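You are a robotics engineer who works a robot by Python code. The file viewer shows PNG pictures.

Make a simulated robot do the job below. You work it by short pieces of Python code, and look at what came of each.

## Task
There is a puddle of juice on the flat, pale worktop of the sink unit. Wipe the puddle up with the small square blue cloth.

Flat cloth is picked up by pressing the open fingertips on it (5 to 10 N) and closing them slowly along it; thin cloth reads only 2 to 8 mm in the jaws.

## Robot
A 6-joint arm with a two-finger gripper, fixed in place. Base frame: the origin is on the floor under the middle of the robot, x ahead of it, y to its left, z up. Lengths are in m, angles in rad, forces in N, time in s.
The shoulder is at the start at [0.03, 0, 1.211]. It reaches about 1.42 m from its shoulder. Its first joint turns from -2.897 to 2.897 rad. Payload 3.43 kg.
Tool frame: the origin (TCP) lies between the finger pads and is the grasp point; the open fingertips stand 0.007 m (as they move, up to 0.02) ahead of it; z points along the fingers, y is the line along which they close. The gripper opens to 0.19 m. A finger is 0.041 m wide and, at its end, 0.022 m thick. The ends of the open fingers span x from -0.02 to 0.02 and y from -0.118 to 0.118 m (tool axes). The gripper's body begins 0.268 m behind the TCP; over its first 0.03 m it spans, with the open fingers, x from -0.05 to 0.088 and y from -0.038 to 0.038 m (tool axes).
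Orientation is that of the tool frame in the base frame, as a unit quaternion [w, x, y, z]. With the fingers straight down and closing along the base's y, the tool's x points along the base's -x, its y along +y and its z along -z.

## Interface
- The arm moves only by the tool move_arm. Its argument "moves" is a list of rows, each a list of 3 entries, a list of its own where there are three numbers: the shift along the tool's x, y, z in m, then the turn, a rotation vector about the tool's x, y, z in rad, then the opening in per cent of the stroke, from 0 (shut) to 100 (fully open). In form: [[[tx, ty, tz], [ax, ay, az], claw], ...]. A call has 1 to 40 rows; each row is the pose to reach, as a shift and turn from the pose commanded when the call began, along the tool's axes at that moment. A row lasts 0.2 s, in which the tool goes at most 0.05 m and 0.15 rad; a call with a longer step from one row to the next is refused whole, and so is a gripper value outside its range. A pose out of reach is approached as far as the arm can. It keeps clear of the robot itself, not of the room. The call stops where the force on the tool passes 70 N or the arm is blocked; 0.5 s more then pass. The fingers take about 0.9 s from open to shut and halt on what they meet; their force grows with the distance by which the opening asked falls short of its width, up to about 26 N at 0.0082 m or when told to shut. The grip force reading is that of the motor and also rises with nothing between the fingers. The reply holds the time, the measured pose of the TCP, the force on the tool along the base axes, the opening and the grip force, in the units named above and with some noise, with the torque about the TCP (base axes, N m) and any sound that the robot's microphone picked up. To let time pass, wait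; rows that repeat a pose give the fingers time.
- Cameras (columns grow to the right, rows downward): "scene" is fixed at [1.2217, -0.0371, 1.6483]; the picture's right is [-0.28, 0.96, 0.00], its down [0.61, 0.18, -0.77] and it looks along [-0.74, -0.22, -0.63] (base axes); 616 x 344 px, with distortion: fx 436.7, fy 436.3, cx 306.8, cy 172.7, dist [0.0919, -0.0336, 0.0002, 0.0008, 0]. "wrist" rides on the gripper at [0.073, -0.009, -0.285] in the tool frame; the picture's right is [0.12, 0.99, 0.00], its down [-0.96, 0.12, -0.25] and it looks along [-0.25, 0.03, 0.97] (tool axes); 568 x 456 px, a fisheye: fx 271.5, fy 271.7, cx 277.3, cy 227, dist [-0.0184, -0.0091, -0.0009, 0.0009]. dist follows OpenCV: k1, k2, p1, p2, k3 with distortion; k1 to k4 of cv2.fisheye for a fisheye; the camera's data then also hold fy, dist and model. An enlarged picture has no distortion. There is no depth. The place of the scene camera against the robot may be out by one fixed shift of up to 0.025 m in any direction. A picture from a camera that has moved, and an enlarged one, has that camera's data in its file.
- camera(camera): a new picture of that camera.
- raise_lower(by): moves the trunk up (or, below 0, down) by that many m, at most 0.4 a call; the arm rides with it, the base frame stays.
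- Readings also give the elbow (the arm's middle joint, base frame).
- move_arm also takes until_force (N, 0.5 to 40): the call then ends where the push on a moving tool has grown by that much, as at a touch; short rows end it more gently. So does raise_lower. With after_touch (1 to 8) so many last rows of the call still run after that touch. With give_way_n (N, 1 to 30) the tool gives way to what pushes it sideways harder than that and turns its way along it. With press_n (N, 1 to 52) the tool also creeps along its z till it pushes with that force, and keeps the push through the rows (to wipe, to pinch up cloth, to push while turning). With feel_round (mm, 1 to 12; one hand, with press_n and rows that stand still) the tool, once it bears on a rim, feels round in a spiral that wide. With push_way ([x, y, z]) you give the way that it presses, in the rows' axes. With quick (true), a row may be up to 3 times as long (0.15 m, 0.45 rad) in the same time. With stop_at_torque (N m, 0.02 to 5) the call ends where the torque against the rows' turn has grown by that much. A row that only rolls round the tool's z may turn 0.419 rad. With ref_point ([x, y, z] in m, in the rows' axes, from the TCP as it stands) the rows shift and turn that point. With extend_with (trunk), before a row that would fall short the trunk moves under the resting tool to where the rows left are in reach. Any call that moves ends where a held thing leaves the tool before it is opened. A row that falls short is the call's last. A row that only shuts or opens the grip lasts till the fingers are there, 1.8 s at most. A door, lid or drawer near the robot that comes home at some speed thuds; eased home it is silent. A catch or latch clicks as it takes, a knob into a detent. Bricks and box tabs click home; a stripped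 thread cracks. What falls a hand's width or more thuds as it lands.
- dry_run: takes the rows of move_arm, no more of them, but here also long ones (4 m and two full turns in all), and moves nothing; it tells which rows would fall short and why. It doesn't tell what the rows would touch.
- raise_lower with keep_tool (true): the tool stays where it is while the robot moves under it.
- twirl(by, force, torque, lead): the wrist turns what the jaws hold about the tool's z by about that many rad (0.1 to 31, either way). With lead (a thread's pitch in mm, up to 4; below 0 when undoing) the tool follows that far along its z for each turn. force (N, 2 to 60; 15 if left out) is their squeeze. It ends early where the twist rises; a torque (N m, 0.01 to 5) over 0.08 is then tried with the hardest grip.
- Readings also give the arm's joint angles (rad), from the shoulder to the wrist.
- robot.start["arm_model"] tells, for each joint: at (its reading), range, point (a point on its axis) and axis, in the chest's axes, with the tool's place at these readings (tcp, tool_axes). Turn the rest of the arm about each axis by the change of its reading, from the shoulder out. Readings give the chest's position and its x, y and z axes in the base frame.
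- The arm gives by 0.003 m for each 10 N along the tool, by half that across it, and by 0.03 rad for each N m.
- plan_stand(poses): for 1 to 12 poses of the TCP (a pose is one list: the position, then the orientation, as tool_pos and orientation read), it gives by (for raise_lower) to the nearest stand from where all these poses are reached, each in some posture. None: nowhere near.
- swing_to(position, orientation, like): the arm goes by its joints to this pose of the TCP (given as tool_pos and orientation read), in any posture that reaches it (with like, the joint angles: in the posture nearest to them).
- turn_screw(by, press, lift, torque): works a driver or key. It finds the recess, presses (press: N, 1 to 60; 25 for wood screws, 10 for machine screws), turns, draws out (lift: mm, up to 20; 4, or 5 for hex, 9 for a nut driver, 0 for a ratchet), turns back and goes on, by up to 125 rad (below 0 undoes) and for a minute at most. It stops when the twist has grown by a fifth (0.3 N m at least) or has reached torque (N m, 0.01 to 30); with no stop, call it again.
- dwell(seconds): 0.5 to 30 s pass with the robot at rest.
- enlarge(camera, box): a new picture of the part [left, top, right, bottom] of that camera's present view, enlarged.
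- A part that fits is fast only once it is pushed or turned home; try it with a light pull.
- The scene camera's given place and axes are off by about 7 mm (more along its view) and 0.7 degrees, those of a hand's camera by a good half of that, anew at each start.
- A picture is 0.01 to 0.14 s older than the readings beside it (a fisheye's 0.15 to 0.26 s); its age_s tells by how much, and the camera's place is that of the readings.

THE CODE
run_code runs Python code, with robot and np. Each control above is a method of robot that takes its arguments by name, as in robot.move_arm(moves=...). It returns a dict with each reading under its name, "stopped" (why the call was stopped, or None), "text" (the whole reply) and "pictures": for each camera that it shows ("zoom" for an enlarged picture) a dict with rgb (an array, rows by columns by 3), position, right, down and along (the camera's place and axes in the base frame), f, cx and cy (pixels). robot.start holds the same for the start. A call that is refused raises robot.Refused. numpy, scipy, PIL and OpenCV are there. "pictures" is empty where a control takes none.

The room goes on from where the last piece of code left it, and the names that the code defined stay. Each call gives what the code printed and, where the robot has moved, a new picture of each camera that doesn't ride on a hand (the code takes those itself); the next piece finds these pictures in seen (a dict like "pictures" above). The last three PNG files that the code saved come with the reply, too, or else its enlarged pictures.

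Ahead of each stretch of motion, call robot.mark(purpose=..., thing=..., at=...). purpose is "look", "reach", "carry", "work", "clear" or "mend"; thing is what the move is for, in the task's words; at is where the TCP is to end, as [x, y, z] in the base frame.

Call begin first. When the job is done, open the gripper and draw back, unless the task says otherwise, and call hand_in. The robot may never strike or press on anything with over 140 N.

Request:
begin()

```text
The code runs in /workdir/runs/start0.
t: 0.0
tool_pos: [0.8036, 0.1047, 1.0913]
orientation: [-0.001, 0.001, 1.0, 0.0]
force: [0.1, 0.7, 0.1]
moment: [-0.01, 0.02, 0.02]
grip_width: 0.1899
grasp_force: 0.1
joint angles: [-0.134, 0.625, 0.0, 1.377, 0.0, 1.141, 0.134]
elbow: [0.3938, 0.0475, 1.6481]
trunk travel left (down, up): [-0.188, 0.252]
chest position: [0.0023, -0.0006, 1.2102]
chest axes: [[1.0, -0.0001, -0.001], [0.0001, 1.0, 0.0], [0.001, 0.0, 1.0]]
at 0 s; pictures: scene
```

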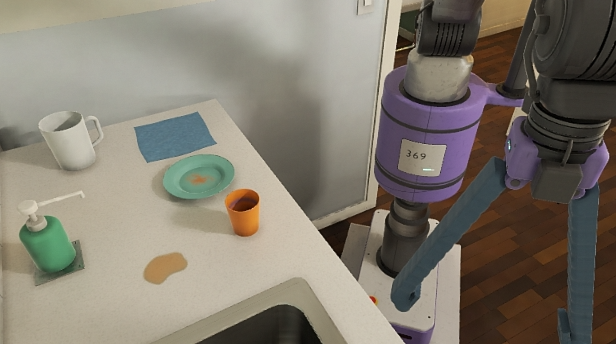

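```python
from PIL import Image
import cv2
print({k:v for k,v in robot.start.items() if k not in('pictures',)})
s=robot.camera(camera='scene'); w=robot.camera(camera='wrist')
for n,r in (('scene',s),('wrist',w)):
    p=r['pictures'][n]; print({k:v for k,v in p.items() if k!='rgb'})
S0=s['pictures']['scene']; W0=w['pictures']['wrist']
Image.fromarray(S0['rgb']).resize((1848,1032),Image.BICUBIC).save('s.png')
Image.fromarray(W0['rgb']).resize((1136,912),Image.BICUBIC).save('w.png')
```

```text
{'stopped': None, 'text': 't: 0.0\ntool_pos: [0.8036, 0.1047, 1.0913]\norientation: [-0.001, 0.001, 1.0, 0.0]\nforce: [0.1, 0.7, 0.1]\nmoment: [-0.01, 0.02, 0.02]\ngrip_width: 0.1899\ngrasp_force: 0.1\njoint angles: [-0.134, 0.625, 0.0, 1.377, 0.0, 1.141, 0.134]\nelbow: [0.3938, 0.0475, 1.6481]\ntrunk travel left (down, up): [-0.188, 0.252]\nchest position: [0.0023, -0.0006, 1.2102]\nchest axes: [[1.0, -0.0001, -0.001], [0.0001, 1.0, 0.0], [0.001, 0.0, 1.0]]', 't': 0.0, 'tool_pos': [0.8036, 0.1047, 1.0913], 'orientation': [-0.001, 0.001, 1.0, 0.0], 'force': [0.1, 0.7, 0.1], 'moment': [-0.01, 0.02, 0.02], 'grip_width': 0.1899, 'grasp_force': 0.1, 'joint angles': [-0.134, 0.625, 0.0, 1.377, 0.0, 1.141, 0.134], 'elbow': [0.3938, 0.0475, 1.6481], 'trunk travel left (down, up)': [-0.188, 0.252], 'chest position': [0.0023, -0.0006, 1.2102], 'chest axes': [[1.0, -0.0001, -0.001], [0.0001, 1.0, 0.0], [0.001, 0.0, 1.0]], 'arm_model': {'at': [-0.13404, 0.6243, 0.0, 1.37672, 0.0, 1.14057, 0.13404], 'range': [[-2.86234, 2.86234], [-1.46608, 2.05949], [0.0, 0.0], [0.03491, 2.56563], [-2.86234, 2.86234], [-2.00713, 2.00713], [-3.00197, 3.00197]], 'point': [[0.029, 0.0, -0.1765], [0.0288, 0.0, 0.0015], [0.1278, 0.0133, 0.1404], [0.3948, 0.0493, 0.438], [0.5374, 0.0686, 0.4217], [0.8009, 0.1041, 0.3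], [0.8009, 0.1041, 0.23]], 'axis': [[0.001, 0.0, -1.0], [-0.1336, 0.991, -0.0001], [0.0, 0.0, 0.0], [-0.1336, 0.991, -0.0001], [0.9011, 0.1214, -0.4162], [-0.1336, 0.991, -0.0001], [0.0009, 0.0, -1.0]], 'slides': [False, False, False, False, False, False, False], 'tcp': [0.8012, 0.1041, -0.115], 'tool_axes': [[-1.0, 0.0, -0.0009], [0.0, 1.0, 0.0], [0.0009, 0.0, -1.0]]}}
{'position': array([ 1.2217, -0.0371,  1.6483]), 'right': array([-0.2802,  0.9599,  0.    ]), 'down': array([ 0.6087,  0.1777, -0.7732]), 'along': array([-0.7423, -0.2166, -0.6341]), 'f': 436.7, 'cx': 306.8, 'cy': 172.7, 'fy': 436.3, 'dist': array([ 0.0919, -0.0336,  0.0002,  0.0008,  0.    ]), 'model': 'radial', 'age_s': 0.055}
{'position': array([0.7314, 0.0959, 1.3782]), 'right': array([-1.201e-01,  9.928e-01, -2.000e-04]), 'down': array([0.9622, 0.1164, 0.2464]), 'along': array([ 0.2446,  0.0294, -0.9691]), 'f': 271.5, 'cx': 277.3, 'cy': 227.0, 'fy': 271.7, 'dist': array([-0.0184, -0.0091, -0.0009,  0.0009]), 'model': 'fisheye', 'age_s': 0.182}
at 0 s; pictures: s.png, w.png
```

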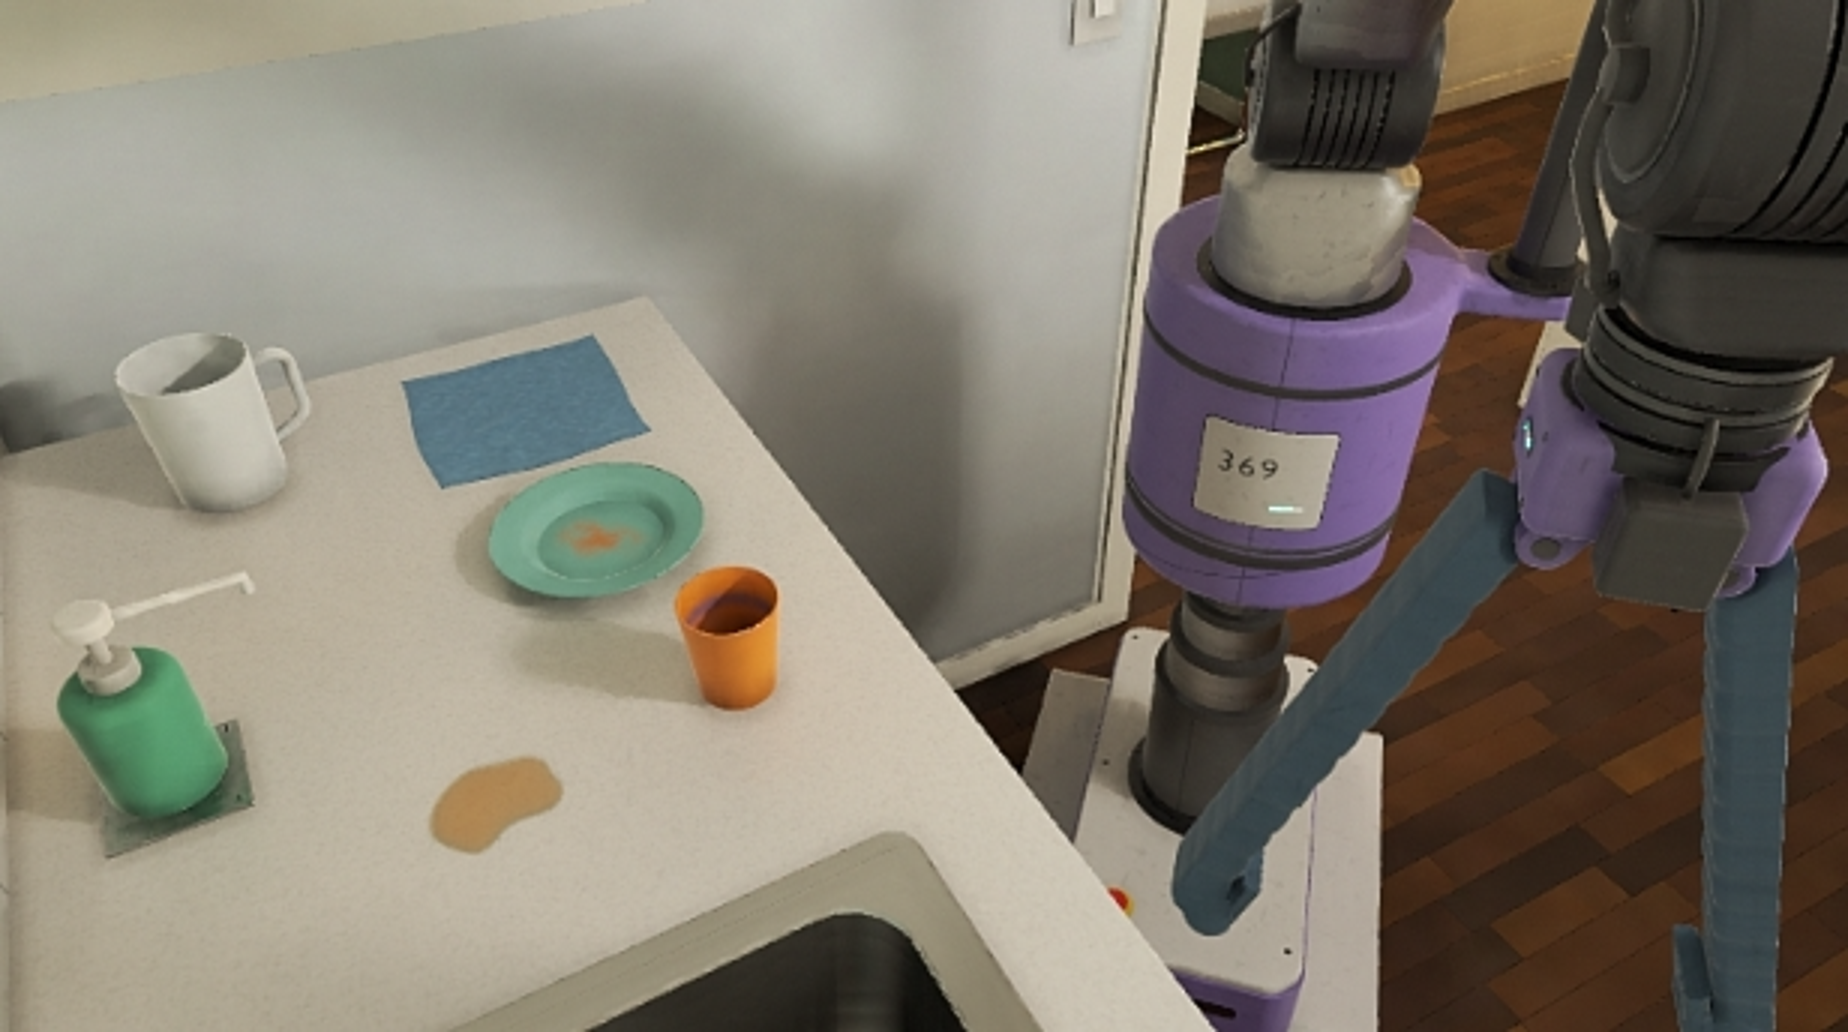

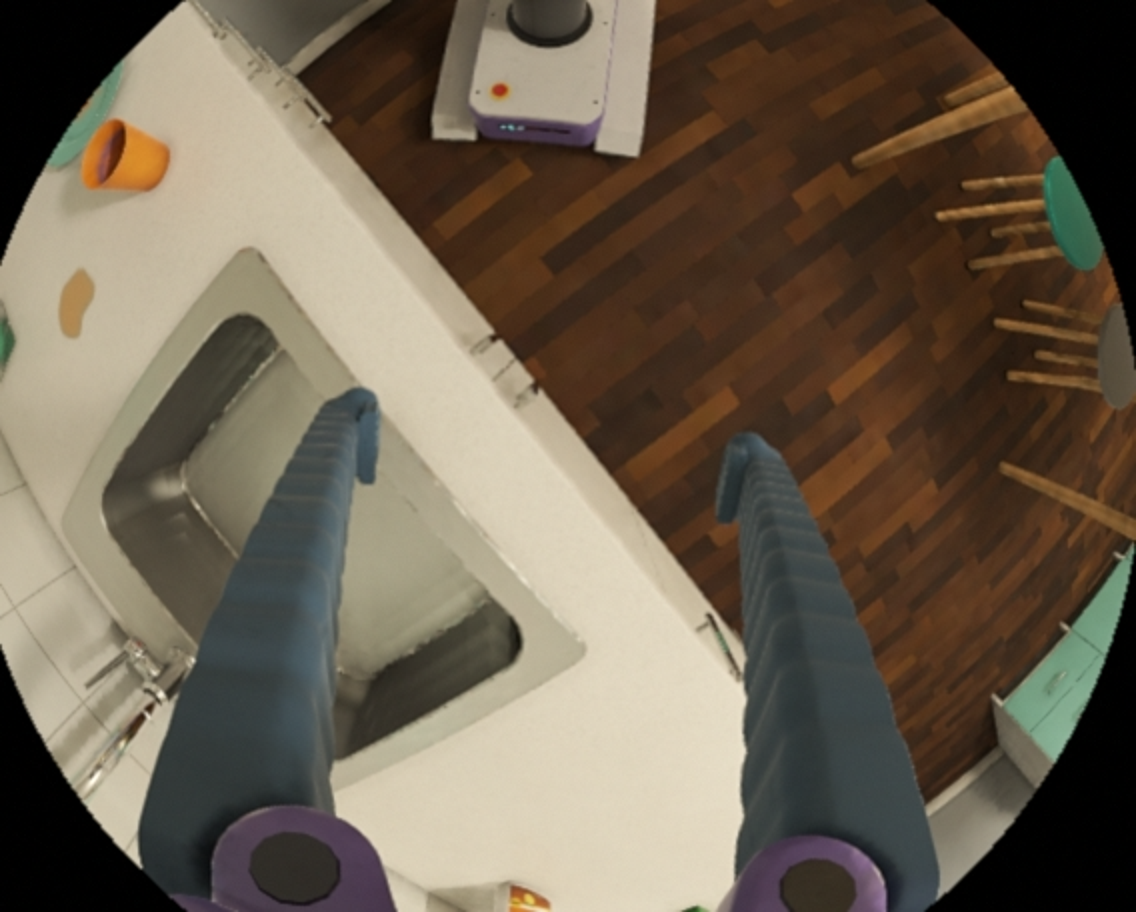

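```python
def ray(P,u,v):
    K=np.array([[P['f'],0,P['cx']],[0,P.get('fy',P['f']),P['cy']],[0,0,1.]])
    pt=np.array([[[u,v]]],float)
    if P.get('model')=='fisheye': n=cv2.fisheye.undistortPoints(pt,K,np.array(P['dist'],float))[0,0]
    elif P.get('dist') is not None and P.get('model')=='radial': n=cv2.undistortPoints(pt,K,np.array(P['dist'],float))[0,0]
    else: n=[(u-P['cx'])/K[0,0],(v-P['cy'])/K[1,1]]
    d=n[0]*np.array(P['right'])+n[1]*np.array(P['down'])+np.array(P['along'])
    return np.array(P['position']),d/np.linalg.norm(d)
def tri(*rs):
    A=sum(np.eye(3)-np.outer(d,d) for o,d in rs); b=sum((np.eye(3)-np.outer(d,d))@o for o,d in rs)
    x=np.linalg.solve(A,b); return x,[np.linalg.norm(np.cross(x-o,d)) for o,d in rs]
def onz(P,u,v,z):
    o,d=ray(P,u,v); return o+d*(z-o[2])/d[2]
def proj(P,X):
    X=np.atleast_2d(X)-P['position']; c=np.stack([X@P['right'],X@P['down'],X@P['along']],1)
    K=np.array([[P['f'],0,P['cx']],[0,P.get('fy',P['f']),P['cy']],[0,0,1.]])
    if P.get('model')=='fisheye': return cv2.fisheye.projectPoints(c[None],np.zeros(3),np.zeros(3),K,np.array(P['dist'],float))[0][0]
    return cv2.projectPoints(c,np.zeros(3),np.zeros(3),K,np.array(P['dist'],float) if P.get('model')=='radial' else None)[0][:,0]
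np.set_printoptions(precision=4,suppress=True)
s3=lambda u,v:((u+.5)/3-.5,(v+.5)/3-.5); w2=lambda u,v:((u+.5)/2-.5,(v+.5)/2-.5)
for n,a,b in [('puddle',(495,803),(76,302)),('sink',(897,832),(250,247)),('cuptop',(727,600),(104,154)),('sinkin',(860,912),(243,313))]:
    print(n,tri(ray(S0,*s3(*a)),ray(W0,*w2(*b))))
z1=robot.enlarge(camera='scene',box=[120,90,250,190])['pictures']['zoom']
z2=robot.enlarge(camera='scene',box=[120,230,220,305])['pictures']['zoom']
z3=robot.enlarge(camera='wrist',box=[0,40,140,190])['pictures']['zoom']
for z in (z1,z2,z3): print({k:v for k,v in z.items() if k!='rgb'},z['rgb'].shape)
```

```text
puddle (array([ 0.7318, -0.4946,  0.9018]), [np.float64(0.0029137854065825843), np.float64(0.002913785406582823)])
sink (array([ 0.6794, -0.2129,  0.8991]), [np.float64(0.0001876880377271239), np.float64(0.00018768803772694663)])
cuptop (array([ 0.5778, -0.3749,  0.9882]), [np.float64(0.0013873659085851691), np.float64(0.0013873659085851158)])
sinkin (array([ 0.7455, -0.2174,  0.8957]), [np.float64(0.0013522505067001553), np.float64(0.0013522505066999983)])
{'position': array([ 1.2217, -0.0371,  1.6483]), 'right': array([-0.2802,  0.9599,  0.    ]), 'down': array([ 0.6087,  0.1777, -0.7732]), 'along': array([-0.7423, -0.2166, -0.6341]), 'f': 1518.3, 'cx': 726.3, 'cy': 286.4, 'age_s': 0.055} (346, 616, 3)
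{'position': array([ 1.2217, -0.0371,  1.6483]), 'right': array([-0.2802,  0.9599,  0.    ]), 'down': array([ 0.6087,  0.1777, -0.7732]), 'along': array([-0.7423, -0.2166, -0.6341]), 'f': 2030.5, 'cx': 935.3, 'cy': -262.6, 'age_s': 0.055} (346, 616, 3)
{'position': array([0.7314, 0.0959, 1.3782]), 'right': array([-0.1201,  0.9928, -0.0002]), 'down': array([0.9622, 0.1164, 0.2464]), 'along': array([ 0.2446,  0.0294, -0.9691]), 'f': 285.0, 'cx': 611.0, 'cy': 611.0, 'age_s': 0.182} (568, 568, 3)
at 0 s; pictures: 004_zoom.png, 005_zoom.png, 006_zoom.png
```

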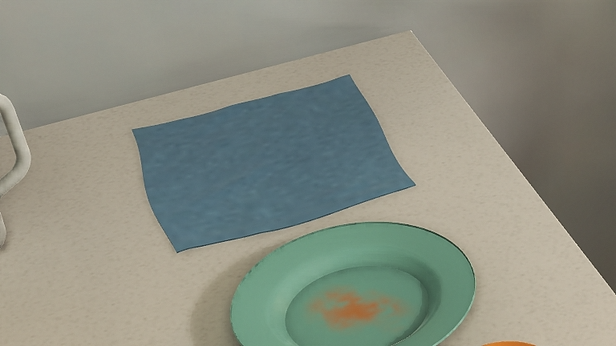

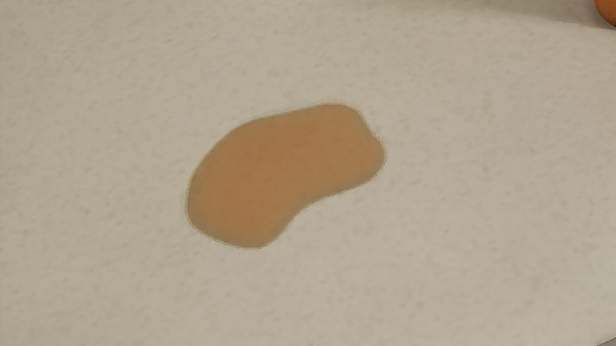

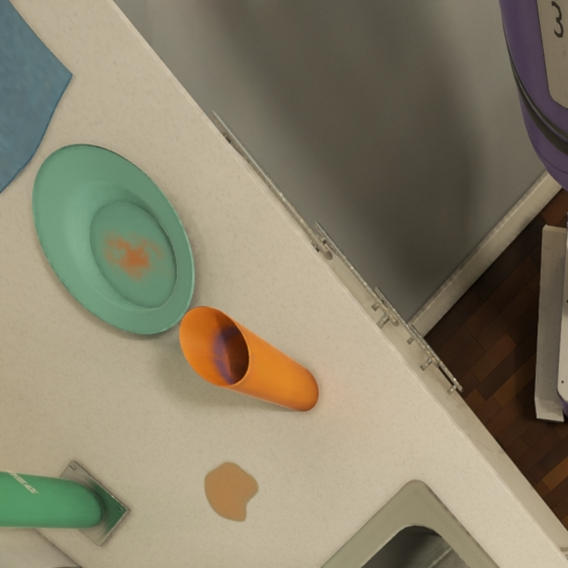

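```python
print('clothcorner',tri(ray(z1,415,185),ray(z3,72,75)))
print('puddle',tri(ray(z2,280,172),ray(z3,231,490)))
Z=0.90
C=np.array([onz(z1,*p,Z) for p in [(132,129),(349,74),(415,185),(177,252)]]);print(C,C.mean(0),[np.linalg.norm(C[i]-C[i-1]) for i in range(4)])
for n,p in dict(corner=(648,297),wallback=(10,452),edge=(1210,1030),mug=(235,480),soap=(175,790),cup=(738,685),plate=(597,545),back=(8,900)).items(): print(n,onz(S0,*s3(*p),Z))
def plan(P,z=0.9,x0=0.1,x1=1.1,y0=-1.15,y1=-0.1,res=0.001,grid=True):
    xs=np.arange(x1,x0,-res); ys=np.arange(y1,y0,-res)
    X,Y=np.meshgrid(xs,ys,indexing='ij'); pts=np.stack([X.ravel(),Y.ravel(),np.full(X.size,z)],1)
    uv=proj(P,pts).reshape(*X.shape,2).astype(np.float32)
    im=cv2.remap(P['rgb'],uv[...,0],uv[...,1],cv2.INTER_CUBIC)
    if grid:
        for x in np.arange(np.ceil(x0*10)/10,x1,.1):
            r=int(round((x1-x)/res)); cv2.line(im,(0,r),(im.shape[1],r),(255,255,0),1); cv2.putText(im,'x%.1f'%x,(2,r-2),0,.4,(255,0,0))
        for y in np.arange(np.ceil(y0*10)/10,y1,.1):
            c=int(round((y1-y)/res)); cv2.line(im,(c,0),(c,im.shape[0]),(255,255,0),1); cv2.putText(im,'y%.1f'%y,(c+2,12),0,.4,(255,0,0))
    return im
Image.fromarray(plan(S0)).save('plan.png')
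z4=robot.enlarge(camera='scene',box=[0,0,300,170])['pictures']['zoom']
Image.fromarray(z4['rgb']).resize((1232,692),Image.BICUBIC).save('z4.png')
z5=robot.enlarge(camera='wrist',box=[0,0,120,120])['pictures']['zoom']
Image.fromarray(z5['rgb']).save('z5.png')
```

```text
clothcorner (array([ 0.2947, -0.5803,  0.9072]), [np.float64(0.002544566346422671), np.float64(0.0025445663464226513)])
puddle (array([ 0.7315, -0.4962,  0.9016]), [np.float64(0.003289680221799453), np.float64(0.003289680221799425)])
[[ 0.2819 -0.8621  0.9   ]
 [ 0.1435 -0.72    0.9   ]
 [ 0.2896 -0.5835  0.9   ]
 [ 0.4271 -0.7263  0.9   ]] [ 0.2855 -0.723   0.9   ] [np.float64(0.1988497546090118), np.float64(0.19836260224326965), np.float64(0.20004186137417393), np.float64(0.19826979878251907)]
corner [ 0.0527 -0.6994  0.9   ]
wallback [ 0.4882 -1.1321  0.9   ]
edge [0.764  0.0106 0.9   ]
mug [ 0.4674 -0.9116  0.9   ]
soap [ 0.7819 -0.7131  0.9   ]
cup [ 0.5813 -0.3726  0.9   ]
plate [ 0.4596 -0.5553  0.9   ]
back [ 0.8844 -0.7511  0.9   ]
at 0 s; pictures: plan.png, z4.png, z5.png
```

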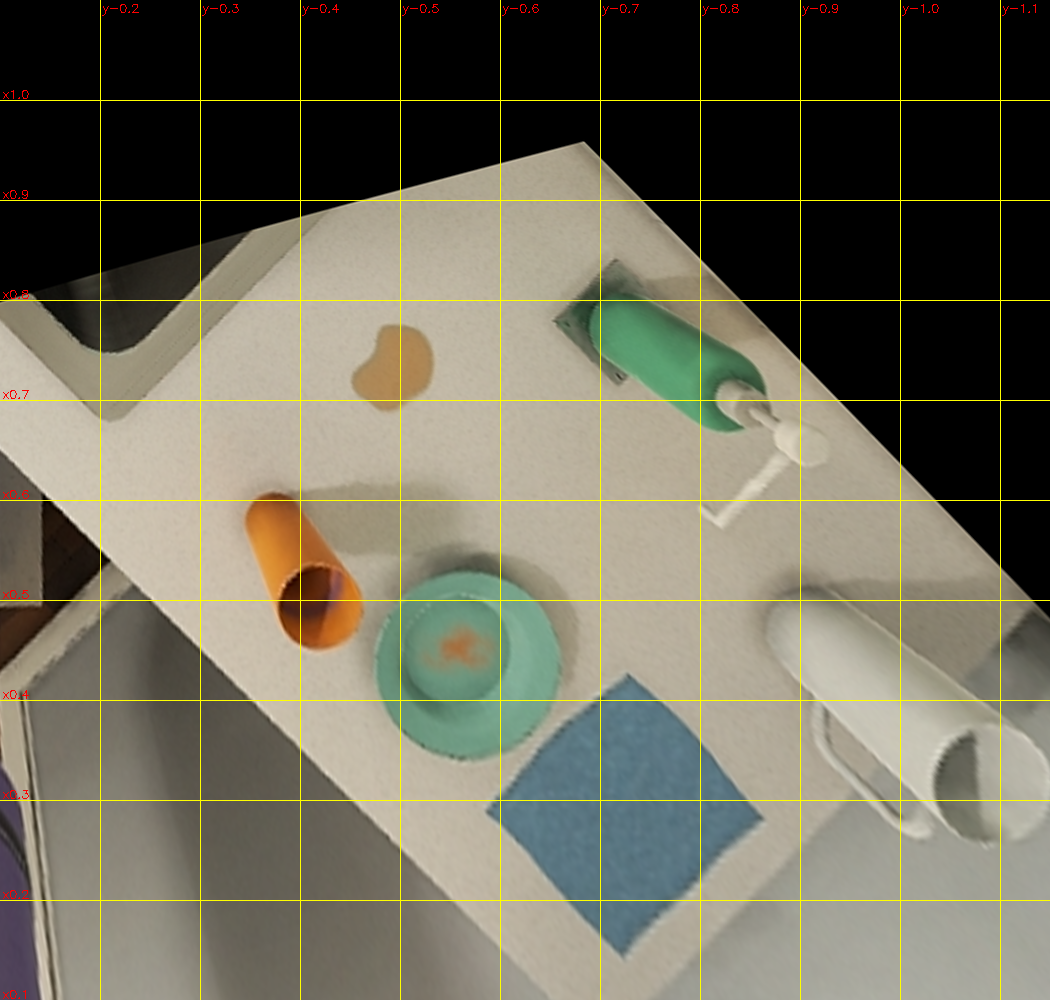

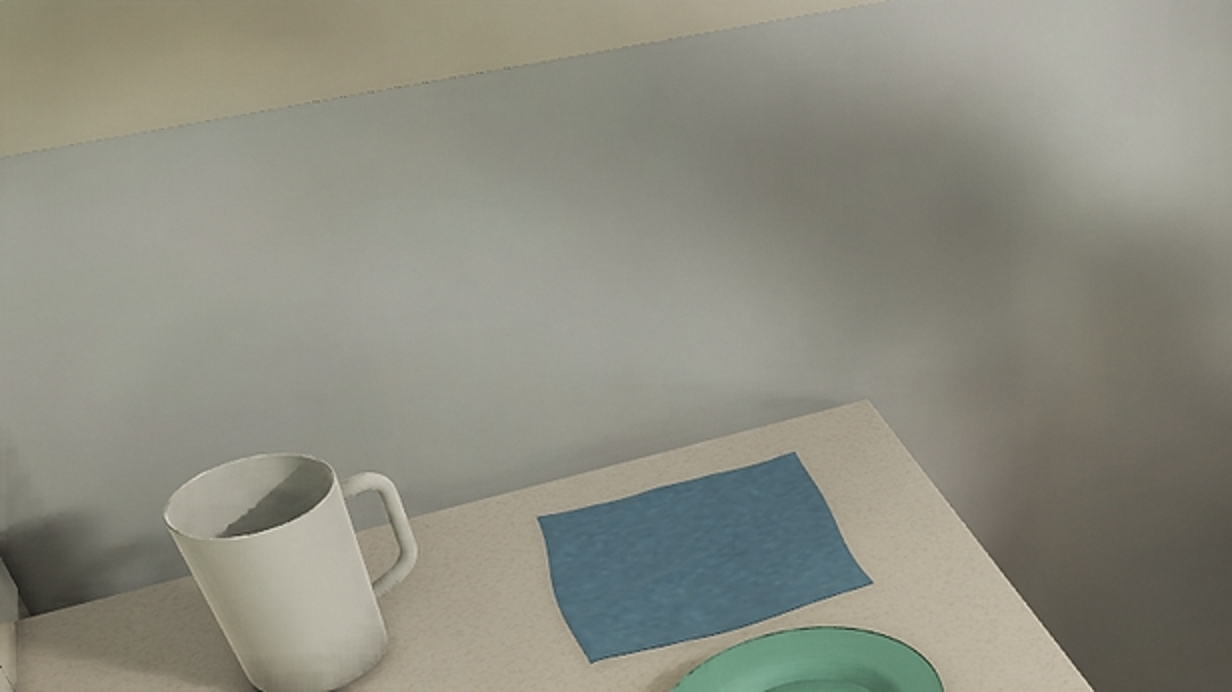

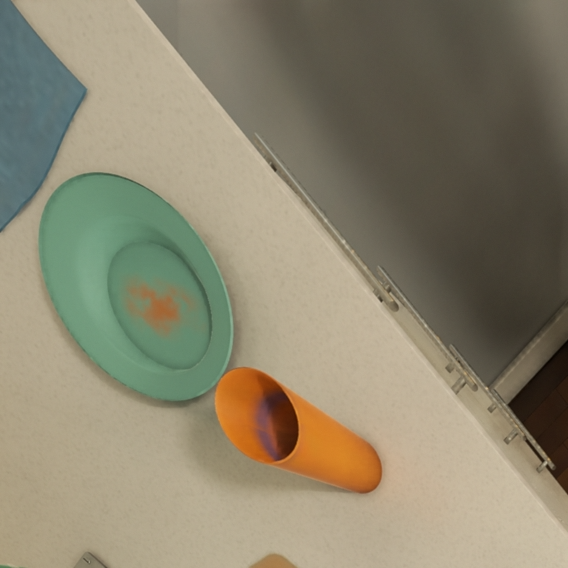

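```python
from scipy.spatial.transform import Rotation as Rot, Slerp
from scipy.interpolate import CubicSpline, PchipInterpolator
U=np.array([1,1,0])/2**.5; V=np.array([1,-1,0])/2**.5; EZ=np.array([0,0,1.])
uvz=lambda p:np.array([np.dot(p,U),np.dot(p,V),p[2]])
xyz=lambda u,v,z:u*U+v*V+z*EZ
for p in [(960,688),(1125,622)]: print('skirting',uvz(onz(S0,*s3(*p),0)))
for p in [(0,101),(640,0)]:
    o,d=ray(S0,*s3(*p)); t=(-0.5-o@U)/(d@U); print('paint line',uvz(o+t*d))
def Rq(q): return Rot.from_quat([q[1],q[2],q[3],q[0]])
def Rdown(yaw): return Rot.from_euler('z',yaw)*Rot.from_matrix(np.diag([-1.,1,-1]))
def rows_from(st,poses):
    p0=np.array(st['tool_pos']); R0=Rq(st['orientation'])
    return [[R0.inv().apply(p-p0).tolist(),(R0.inv()*R).as_rotvec().tolist(),float(g)] for p,R,g in poses]
def prof(n,a=0.25):
    t=(np.arange(n)+.5)/n; v=np.sin(np.minimum(1,np.minimum(t,1-t)/a)*np.pi/2); return np.cumsum(v)/v.sum()
def bez(P,m=400):
    t=np.linspace(0,1,m)[:,None]; Q=[np.tile(np.array(p,float),(m,1)) for p in P]
    while len(Q)>1: Q=[(1-t)*a+t*b for a,b in zip(Q,Q[1:])]
    return Q[0]
def along(path,s):
    L=np.r_[0,np.cumsum(np.linalg.norm(np.diff(path,axis=0),axis=1))]
    return np.stack([np.interp(s*L[-1],L,path[:,i]) for i in range(3)],1)
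def show(r): print({k:r.get(k) for k in('t','stopped','tool_pos','orientation','force','moment','grip_width','grasp_force')}, 'uvz',uvz(np.array(r['tool_pos'])))
st=robot.start; RW=Rdown(-np.pi/4)
hover=np.array([0.287,-0.722,1.0]); p0=np.array(st['tool_pos'])
path=bez([p0,[0.62,-0.25,1.11],[0.33,-0.66,1.13],hover+[0,0,0.11],hover])
s=prof(28,0.2); pts=along(path,s); sl=Slerp([0,1],Rot.concatenate([Rq(st['orientation']),RW]))
poses=[(p,sl(min(1,x/0.9)),100+(42-100)*min(1,x/0.8)) for p,x in zip(pts,s)]
rows=rows_from(st,poses); print(np.linalg.norm(np.diff(pts,axis=0),axis=1).max()); print(pts)
print(robot.dry_run(moves=rows)['text'])
```

```text
skirting [-0.493   0.0853  0.    ]
skirting [-0.4911 -0.2575  0.    ]
paint line [-0.5     1.0363  1.1968]
paint line [-0.5     0.4805  1.2023]
0.04304420126473109
[[ 0.8008  0.0994  1.0916]
 [ 0.7927  0.0838  1.0924]
 [ 0.7797  0.0593  1.0937]
 [ 0.7626  0.0279  1.0953]
 [ 0.7427 -0.0079  1.0971]
 [ 0.7215 -0.0453  1.099 ]
 [ 0.7    -0.0825  1.1008]
 [ 0.6782 -0.1196  1.1026]
 [ 0.6561 -0.1565  1.1042]
 [ 0.6338 -0.1933  1.1058]
 [ 0.6113 -0.23    1.1072]
 [ 0.5886 -0.2665  1.1085]
 [ 0.5657 -0.303   1.1096]
 [ 0.5426 -0.3393  1.1106]
 [ 0.5194 -0.3755  1.1112]
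 [ 0.496  -0.4117  1.1116]
 [ 0.4725 -0.4477  1.1116]
 [ 0.4488 -0.4837  1.1111]
 [ 0.425  -0.5195  1.1099]
 [ 0.4011 -0.5552  1.1078]
 [ 0.3771 -0.5908  1.1044]
 [ 0.3532 -0.6261  1.0988]
 [ 0.3294 -0.6608  1.0896]
 [ 0.308  -0.6919  1.0739]
 [ 0.2933 -0.7129  1.0495]
 [ 0.288  -0.7206  1.0235]
 [ 0.2871 -0.7219  1.006 ]
 [ 0.287  -0.722   1.    ]]
every row is in reach
at 0 s; pictures: scene
```

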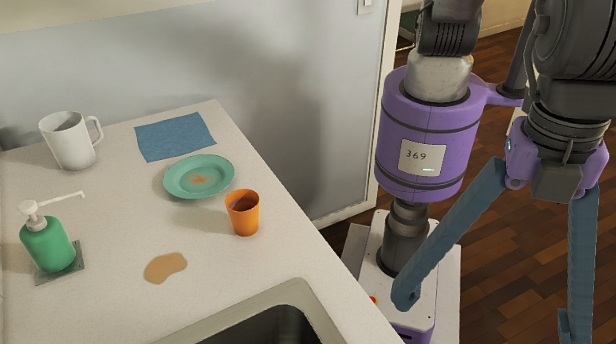

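```python
hover=np.array([0.288,-0.721,0.96])
path=bez([p0,[0.62,-0.25,1.11],[0.33,-0.66,1.14],hover+[0,0,0.14],hover])
s=prof(28,0.2); pts=along(path,s)
poses=[(p,sl(min(1,x/0.9)),100+(42-100)*min(1,x/0.8)) for p,x in zip(pts,s)]
robot.mark(purpose='reach',thing='small square blue cloth',at=[0.288,-0.721,0.92])
r=robot.move_arm(moves=rows_from(st,poses)); show(r)
W1=robot.camera(camera='wrist')['pictures']['wrist']
Image.fromarray(W1['rgb']).resize((1136,912),Image.BICUBIC).save('w.png')
Image.fromarray(plan(W1)).save('plan.png')
```

```text
{'t': 6.6, 'stopped': None, 'tool_pos': [0.2871, -0.7232, 0.9599], 'orientation': [0.002, 0.383, 0.924, 0.001], 'force': [-0.4, 0.7, -0.6], 'moment': [0.02, -0.02, 0.02], 'grip_width': 0.0804, 'grasp_force': 0.1} uvz [-0.3084  0.7144  0.9599]
at 7 s; pictures: scene, w.png, plan.png
```

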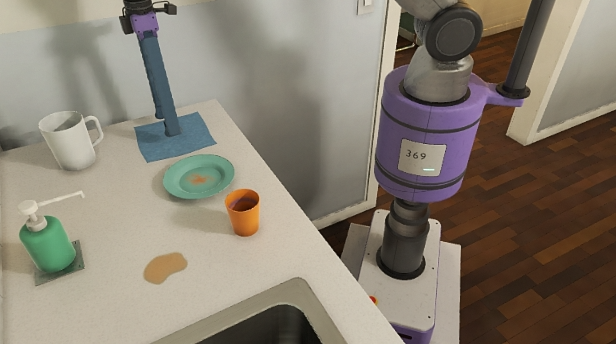

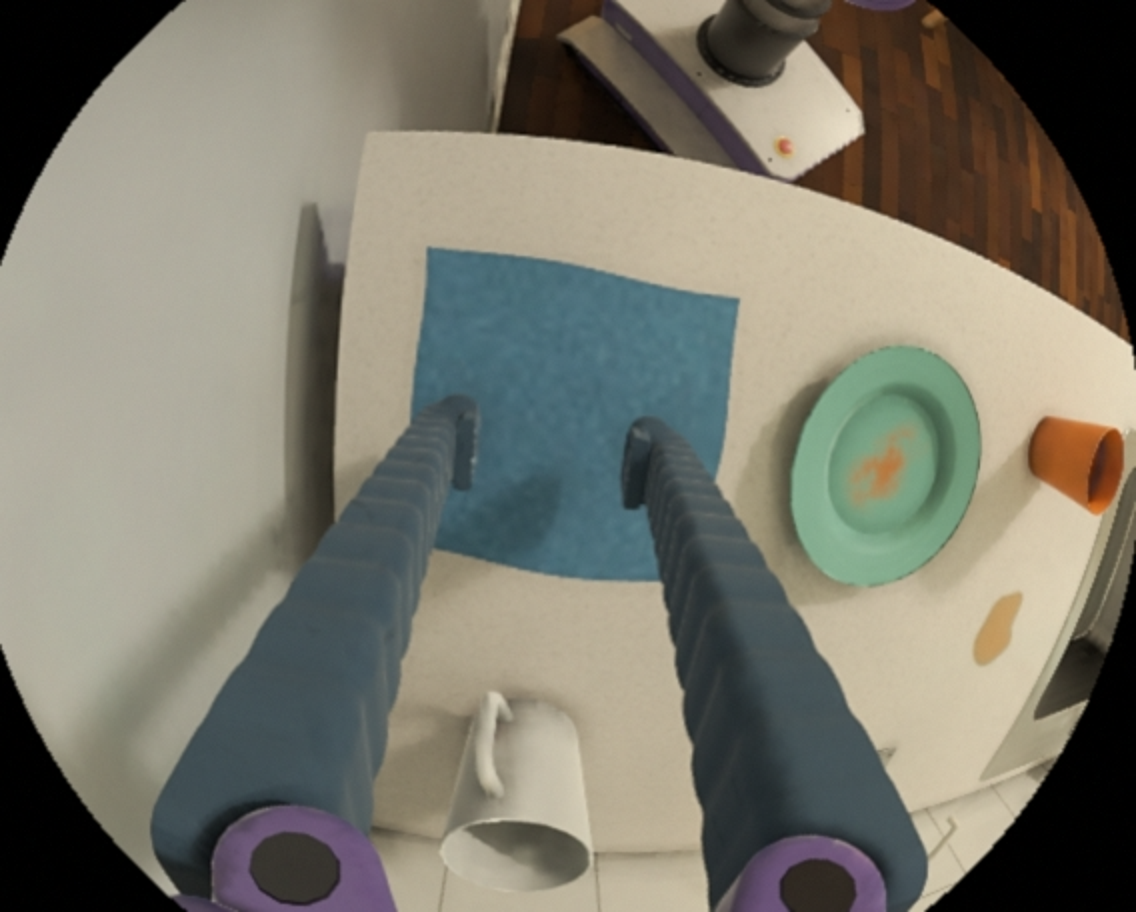

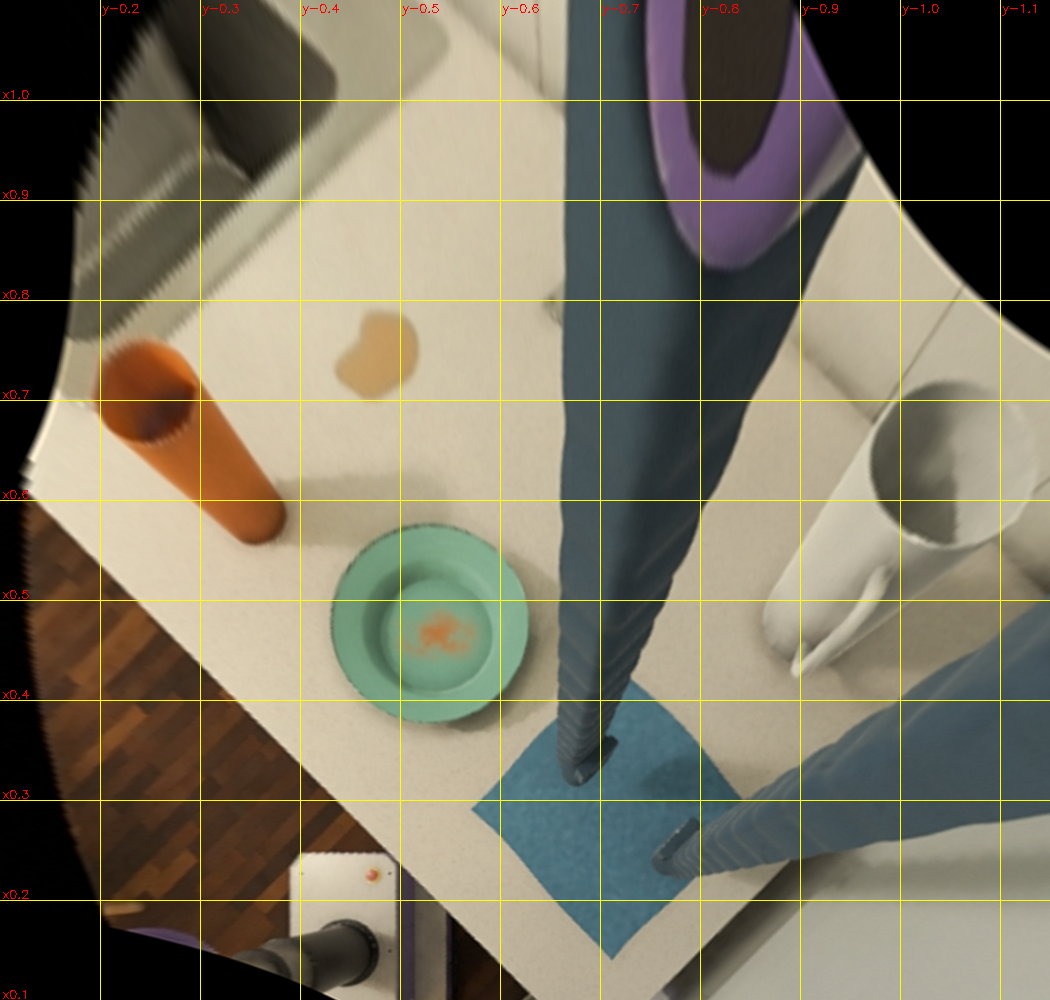

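```python
st=r; p=np.array(st['tool_pos'])
tg=np.array([0.288,-0.718,0.905])
poses=[]
for k in range(1,12):
    a=min(1,k/5); q=p+(tg-p)*np.array([a,a,k/11]); poses.append((q,Rq(st['orientation']),42))
r=robot.move_arm(moves=rows_from(st,poses),until_force=3); show(r); print(r['text'])
```

```text
{'t': 8.7, 'stopped': "stopped in row 8: the force on the tool changed by as much as was asked; the commanded pose now lies on the row's line, as far along as the tool got", 'tool_pos': [0.2896, -0.7171, 0.9294], 'orientation': [0.002, 0.383, 0.924, 0.0], 'force': [-0.2, 0.5, 1.1], 'moment': [-0.03, 0.07, 0.01], 'grip_width': 0.0804, 'grasp_force': 0.0} uvz [-0.3023  0.7118  0.9294]
t: 8.7
tool_pos: [0.2896, -0.7171, 0.9294]
orientation: [0.002, 0.383, 0.924, 0.0]
force: [-0.2, 0.5, 1.1]
moment: [-0.03, 0.07, 0.01]
grip_width: 0.0804
grasp_force: 0.0
joint angles: [1.225, 0.731, 0.0, 1.583, 0.005, 0.824, -0.443]
elbow: [0.1699, -0.3917, 1.6053]
joints allow a turn about the tool's z of: [3.316, -2.443]
trunk travel left (down, up): [-0.188, 0.252]
chest position: [0.0004, -0.0007, 1.2097]
chest axes: [[1.0, 0.0, -0.0003], [0.0, 1.0, 0.0002], [0.0003, -0.0002, 1.0]]
stopped in row 8: the force on the tool changed by as much as was asked; the commanded pose now lies on the row's line, as far along as the tool got
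at 9 s; pictures: scene
```

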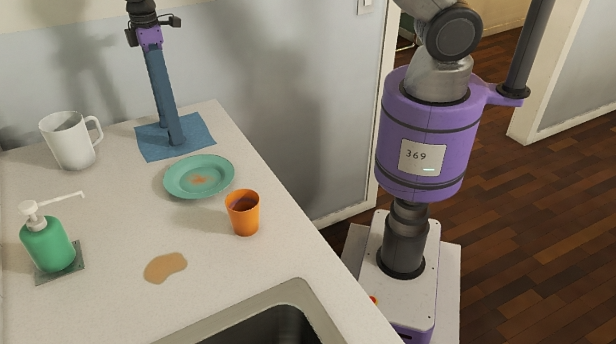

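```python
robot.mark(purpose='reach',thing='small square blue cloth',at=[0.2896,-0.7171,0.928])
rows=[[[0,0,0],[0,0,0],42]]*4+[[[0,0,0],[0,0,0],float(g)] for g in np.linspace(42,0,15)[1:]]
r=robot.move_arm(moves=rows,press_n=7.5); print(r['text'])
W2=robot.camera(camera='wrist')['pictures']['wrist']
Image.fromarray(W2['rgb']).resize((1136,912),Image.BICUBIC).save('w.png')
z=robot.enlarge(camera='scene',box=[120,90,250,190])['pictures']['zoom']; Image.fromarray(z['rgb']).resize((1232,692),Image.BICUBIC).save('z.png')
```

```text
t: 20.0
tool_pos: [0.2894, -0.718, 0.9312]
orientation: [-0.002, 0.38, 0.925, 0.001]
force: [-1.8, -1.4, 7.8]
mean force: [-0.35, -0.06, 7.41]
moment: [-0.02, -0.02, 0.01]
grip_width: 0.0028
grasp_force: 26.0
joint angles: [1.223, 0.735, 0.0, 1.573, 0.0, 0.834, -0.443]
elbow: [0.1736, -0.3901, 1.6058]
joints allow a turn about the tool's z of: [3.316, -2.443]
trunk travel left (down, up): [-0.188, 0.252]
chest position: [0.0003, -0.0004, 1.2097]
chest axes: [[1.0, 0.0, -0.0002], [0.0, 1.0, -0.0001], [0.0002, 0.0001, 1.0]]
at 20 s; pictures: scene, w.png, z.png
```

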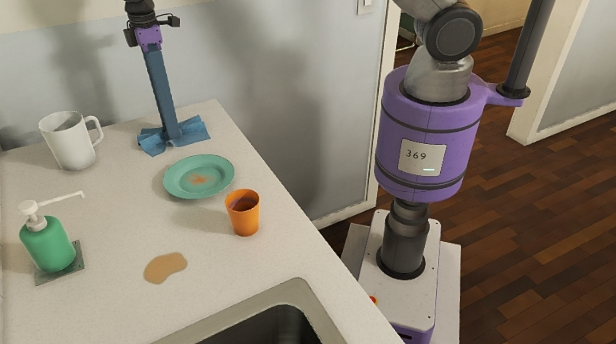

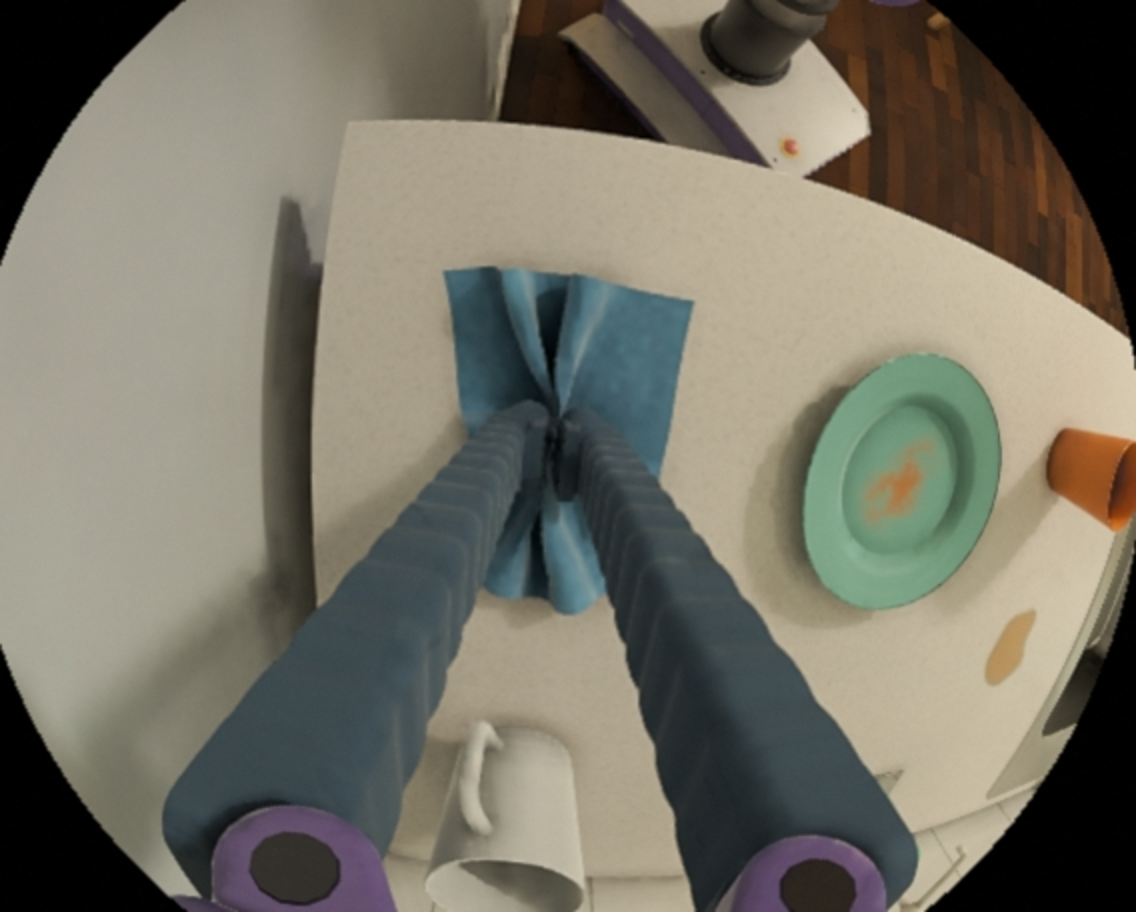

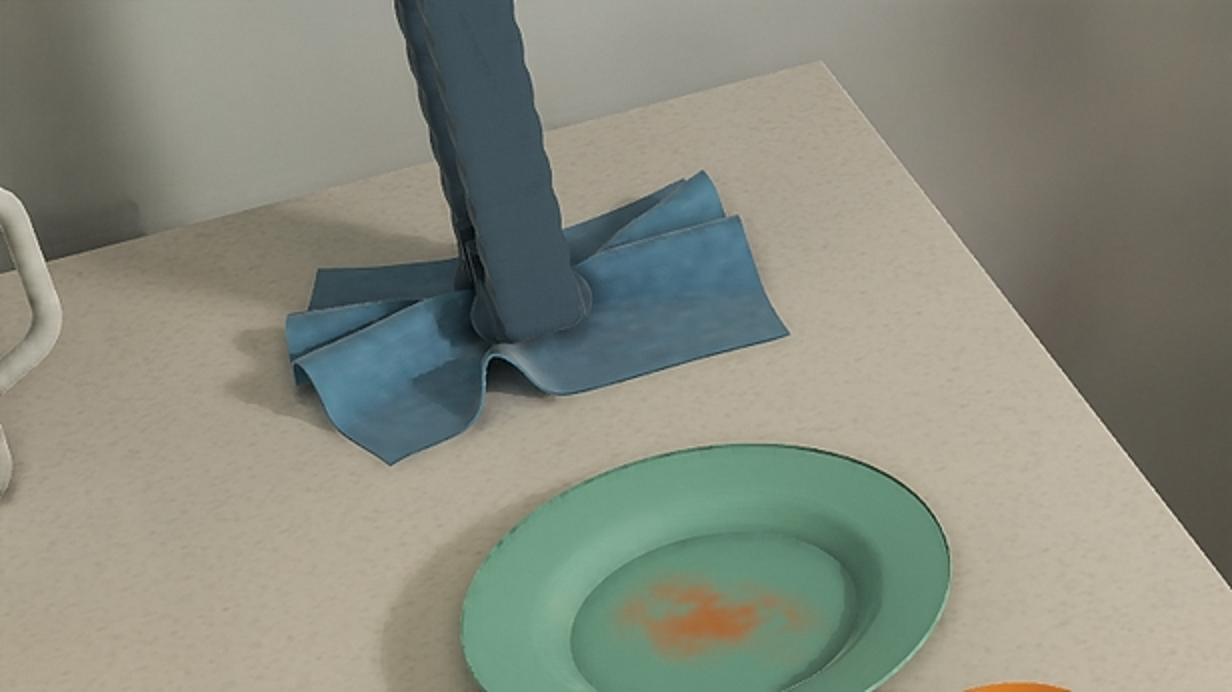

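```python
ZT=0.908
def planuv(P,z=ZT,u0=-0.5,u1=0.45,v0=0.5,v1=1.2,res=0.001,grid=True,off=np.zeros(3)):
    vs=np.arange(v1,v0,-res); us=np.arange(u1,u0,-res)
    Vv,Uu=np.meshgrid(vs,us,indexing='ij'); pts=Uu.reshape(-1,1)*U+Vv.reshape(-1,1)*V+z*EZ-off
    uv=proj(P,pts).reshape(*Vv.shape,2).astype(np.float32)
    im=cv2.remap(P['rgb'],uv[...,0],uv[...,1],cv2.INTER_CUBIC)
    if grid:
        for x in np.arange(np.ceil(v0*10)/10,v1,.1):
            r_=int(round((v1-x)/res)); cv2.line(im,(0,r_),(im.shape[1],r_),(255,255,0),1); cv2.putText(im,'v%.1f'%x,(2,r_-2),0,.4,(255,0,0))
        for y in np.arange(np.ceil(u0*10)/10,u1,.1):
            c=int(round((u1-y)/res)); cv2.line(im,(c,0),(c,im.shape[0]),(255,255,0),1); cv2.putText(im,'u%.1f'%y,(c+2,12),0,.4,(255,0,0))
    return im
a=tri(ray(W1,*w2(998,627)),ray(W2,*w2(1010,647)),ray(z3,231,490)); print(uvz(a[0]),a[1])
print(uvz(onz(W1,*w2(998,627),ZT)),uvz(onz(z3,231,490,ZT)),uvz(onz(z2,280,172,ZT)))
# soap head above its base; spout
o,d=ray(S0,*s3(82,618)); b=onz(S0,*s3(175,790),ZT); t=((b-o)[:2]@d[:2])/(d[:2]@d[:2]); h=o+t*d; print('head',uvz(h),'spout',uvz(onz(S0,*s3(245,578),h[2]-.005)))
Image.fromarray(planuv(S0)).save('a.png'); Image.fromarray(planuv(W2)).save('b.png'); Image.fromarray(planuv(W0)).save('c.png')
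```

```text
[0.1722 0.857  0.9114] [np.float64(0.0024278927818297104), np.float64(0.0009142490534504232), np.float64(0.003331611895357437)]
[0.1748 0.8563 0.908 ] [0.1676 0.8644 0.908 ] [0.1765 0.8683 0.908 ]
head [0.0568 1.0538 1.0723] spout [0.0579 0.9644 1.0673]
at 20 s; pictures: a.png, b.png, c.png
```

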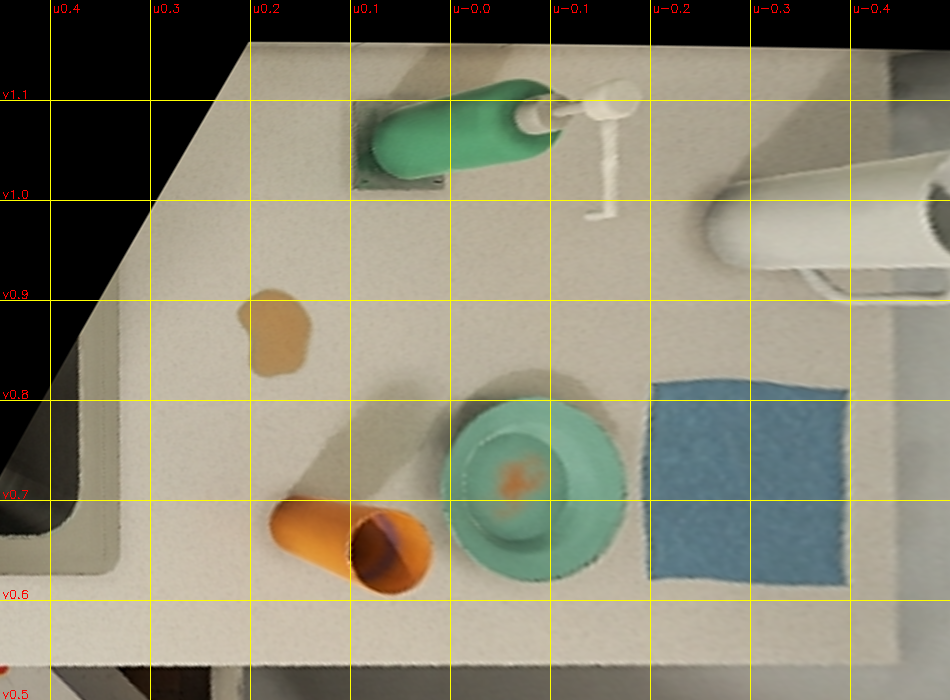

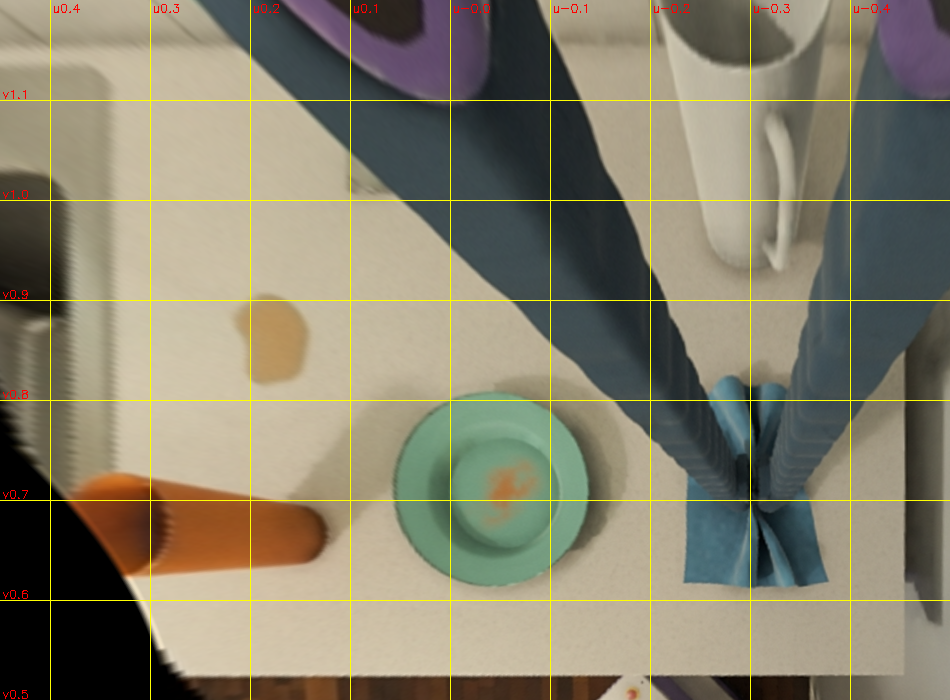

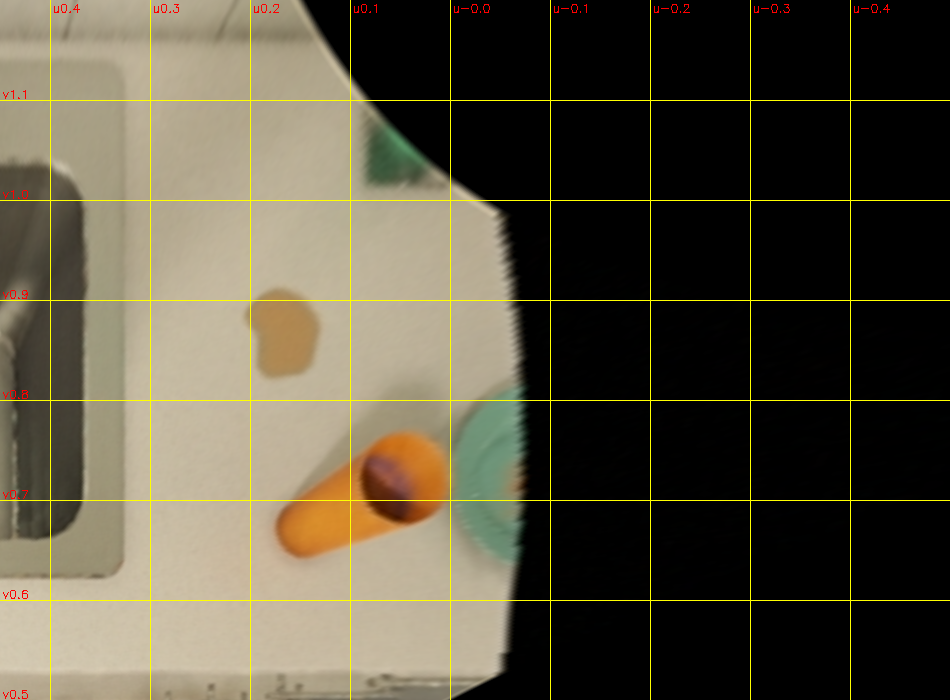

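```python
st=r; p=np.array(st['tool_pos'])
tg=xyz(0.115,0.85,1.03)
path=bez([p,p+[0,0,0.17],xyz(-0.29,0.72,1.14),xyz(-0.02,0.81,1.12),xyz(0.11,0.83,1.12),tg])
s=prof(22,0.25); pts=along(path,s); print(np.array([uvz(q) for q in pts]))
rows=rows_from(st,[(q,RW,0) for q in pts])
robot.mark(purpose='carry',thing='small square blue cloth',at=xyz(0.125,0.86,0.932).tolist())
r=robot.move_arm(moves=rows); show(r)
def look(box=[60,170,300,320]):
    W=robot.camera(camera='wrist')['pictures']['wrist']
    Image.fromarray(W['rgb']).resize((1136,912),Image.BICUBIC).save('w.png')
    z=robot.enlarge(camera='scene',box=box)['pictures']['zoom']; Image.fromarray(z['rgb']).resize((1232,692),Image.BICUBIC).save('z.png')
    return W,z
W3,z=look([20,150,300,310])
```

```text
[[-0.3031  0.7123  0.9359]
 [-0.303   0.7124  0.9497]
 [-0.3024  0.7126  0.9714]
 [-0.3002  0.7135  0.9991]
 [-0.2939  0.7159  1.0302]
 [-0.2798  0.7209  1.0596]
 [-0.2571  0.7286  1.0822]
 [-0.229   0.7378  1.097 ]
 [-0.1987  0.7475  1.1061]
 [-0.1675  0.7573  1.1116]
 [-0.136   0.767   1.1144]
 [-0.1043  0.7766  1.1154]
 [-0.0726  0.7861  1.1147]
 [-0.0409  0.7955  1.1126]
 [-0.0093  0.8048  1.1089]
 [ 0.022   0.814   1.1032]
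 [ 0.0527  0.8232  1.0947]
 [ 0.0805  0.8321  1.0823]
 [ 0.1013  0.8399  1.0656]
 [ 0.1117  0.8457  1.0476]
 [ 0.1146  0.849   1.0346]
 [ 0.115   0.85    1.03  ]]
{'t': 25.0, 'stopped': None, 'tool_pos': [0.6832, -0.5198, 1.0273], 'orientation': [0.004, 0.385, 0.923, 0.001], 'force': [0.9, -0.4, 0.6], 'moment': [-0.05, -0.03, 0.01], 'grip_width': 0.0028, 'grasp_force': 26.6} uvz [0.1155 0.8506 1.0273]
at 25 s; pictures: scene, w.png, z.png
```

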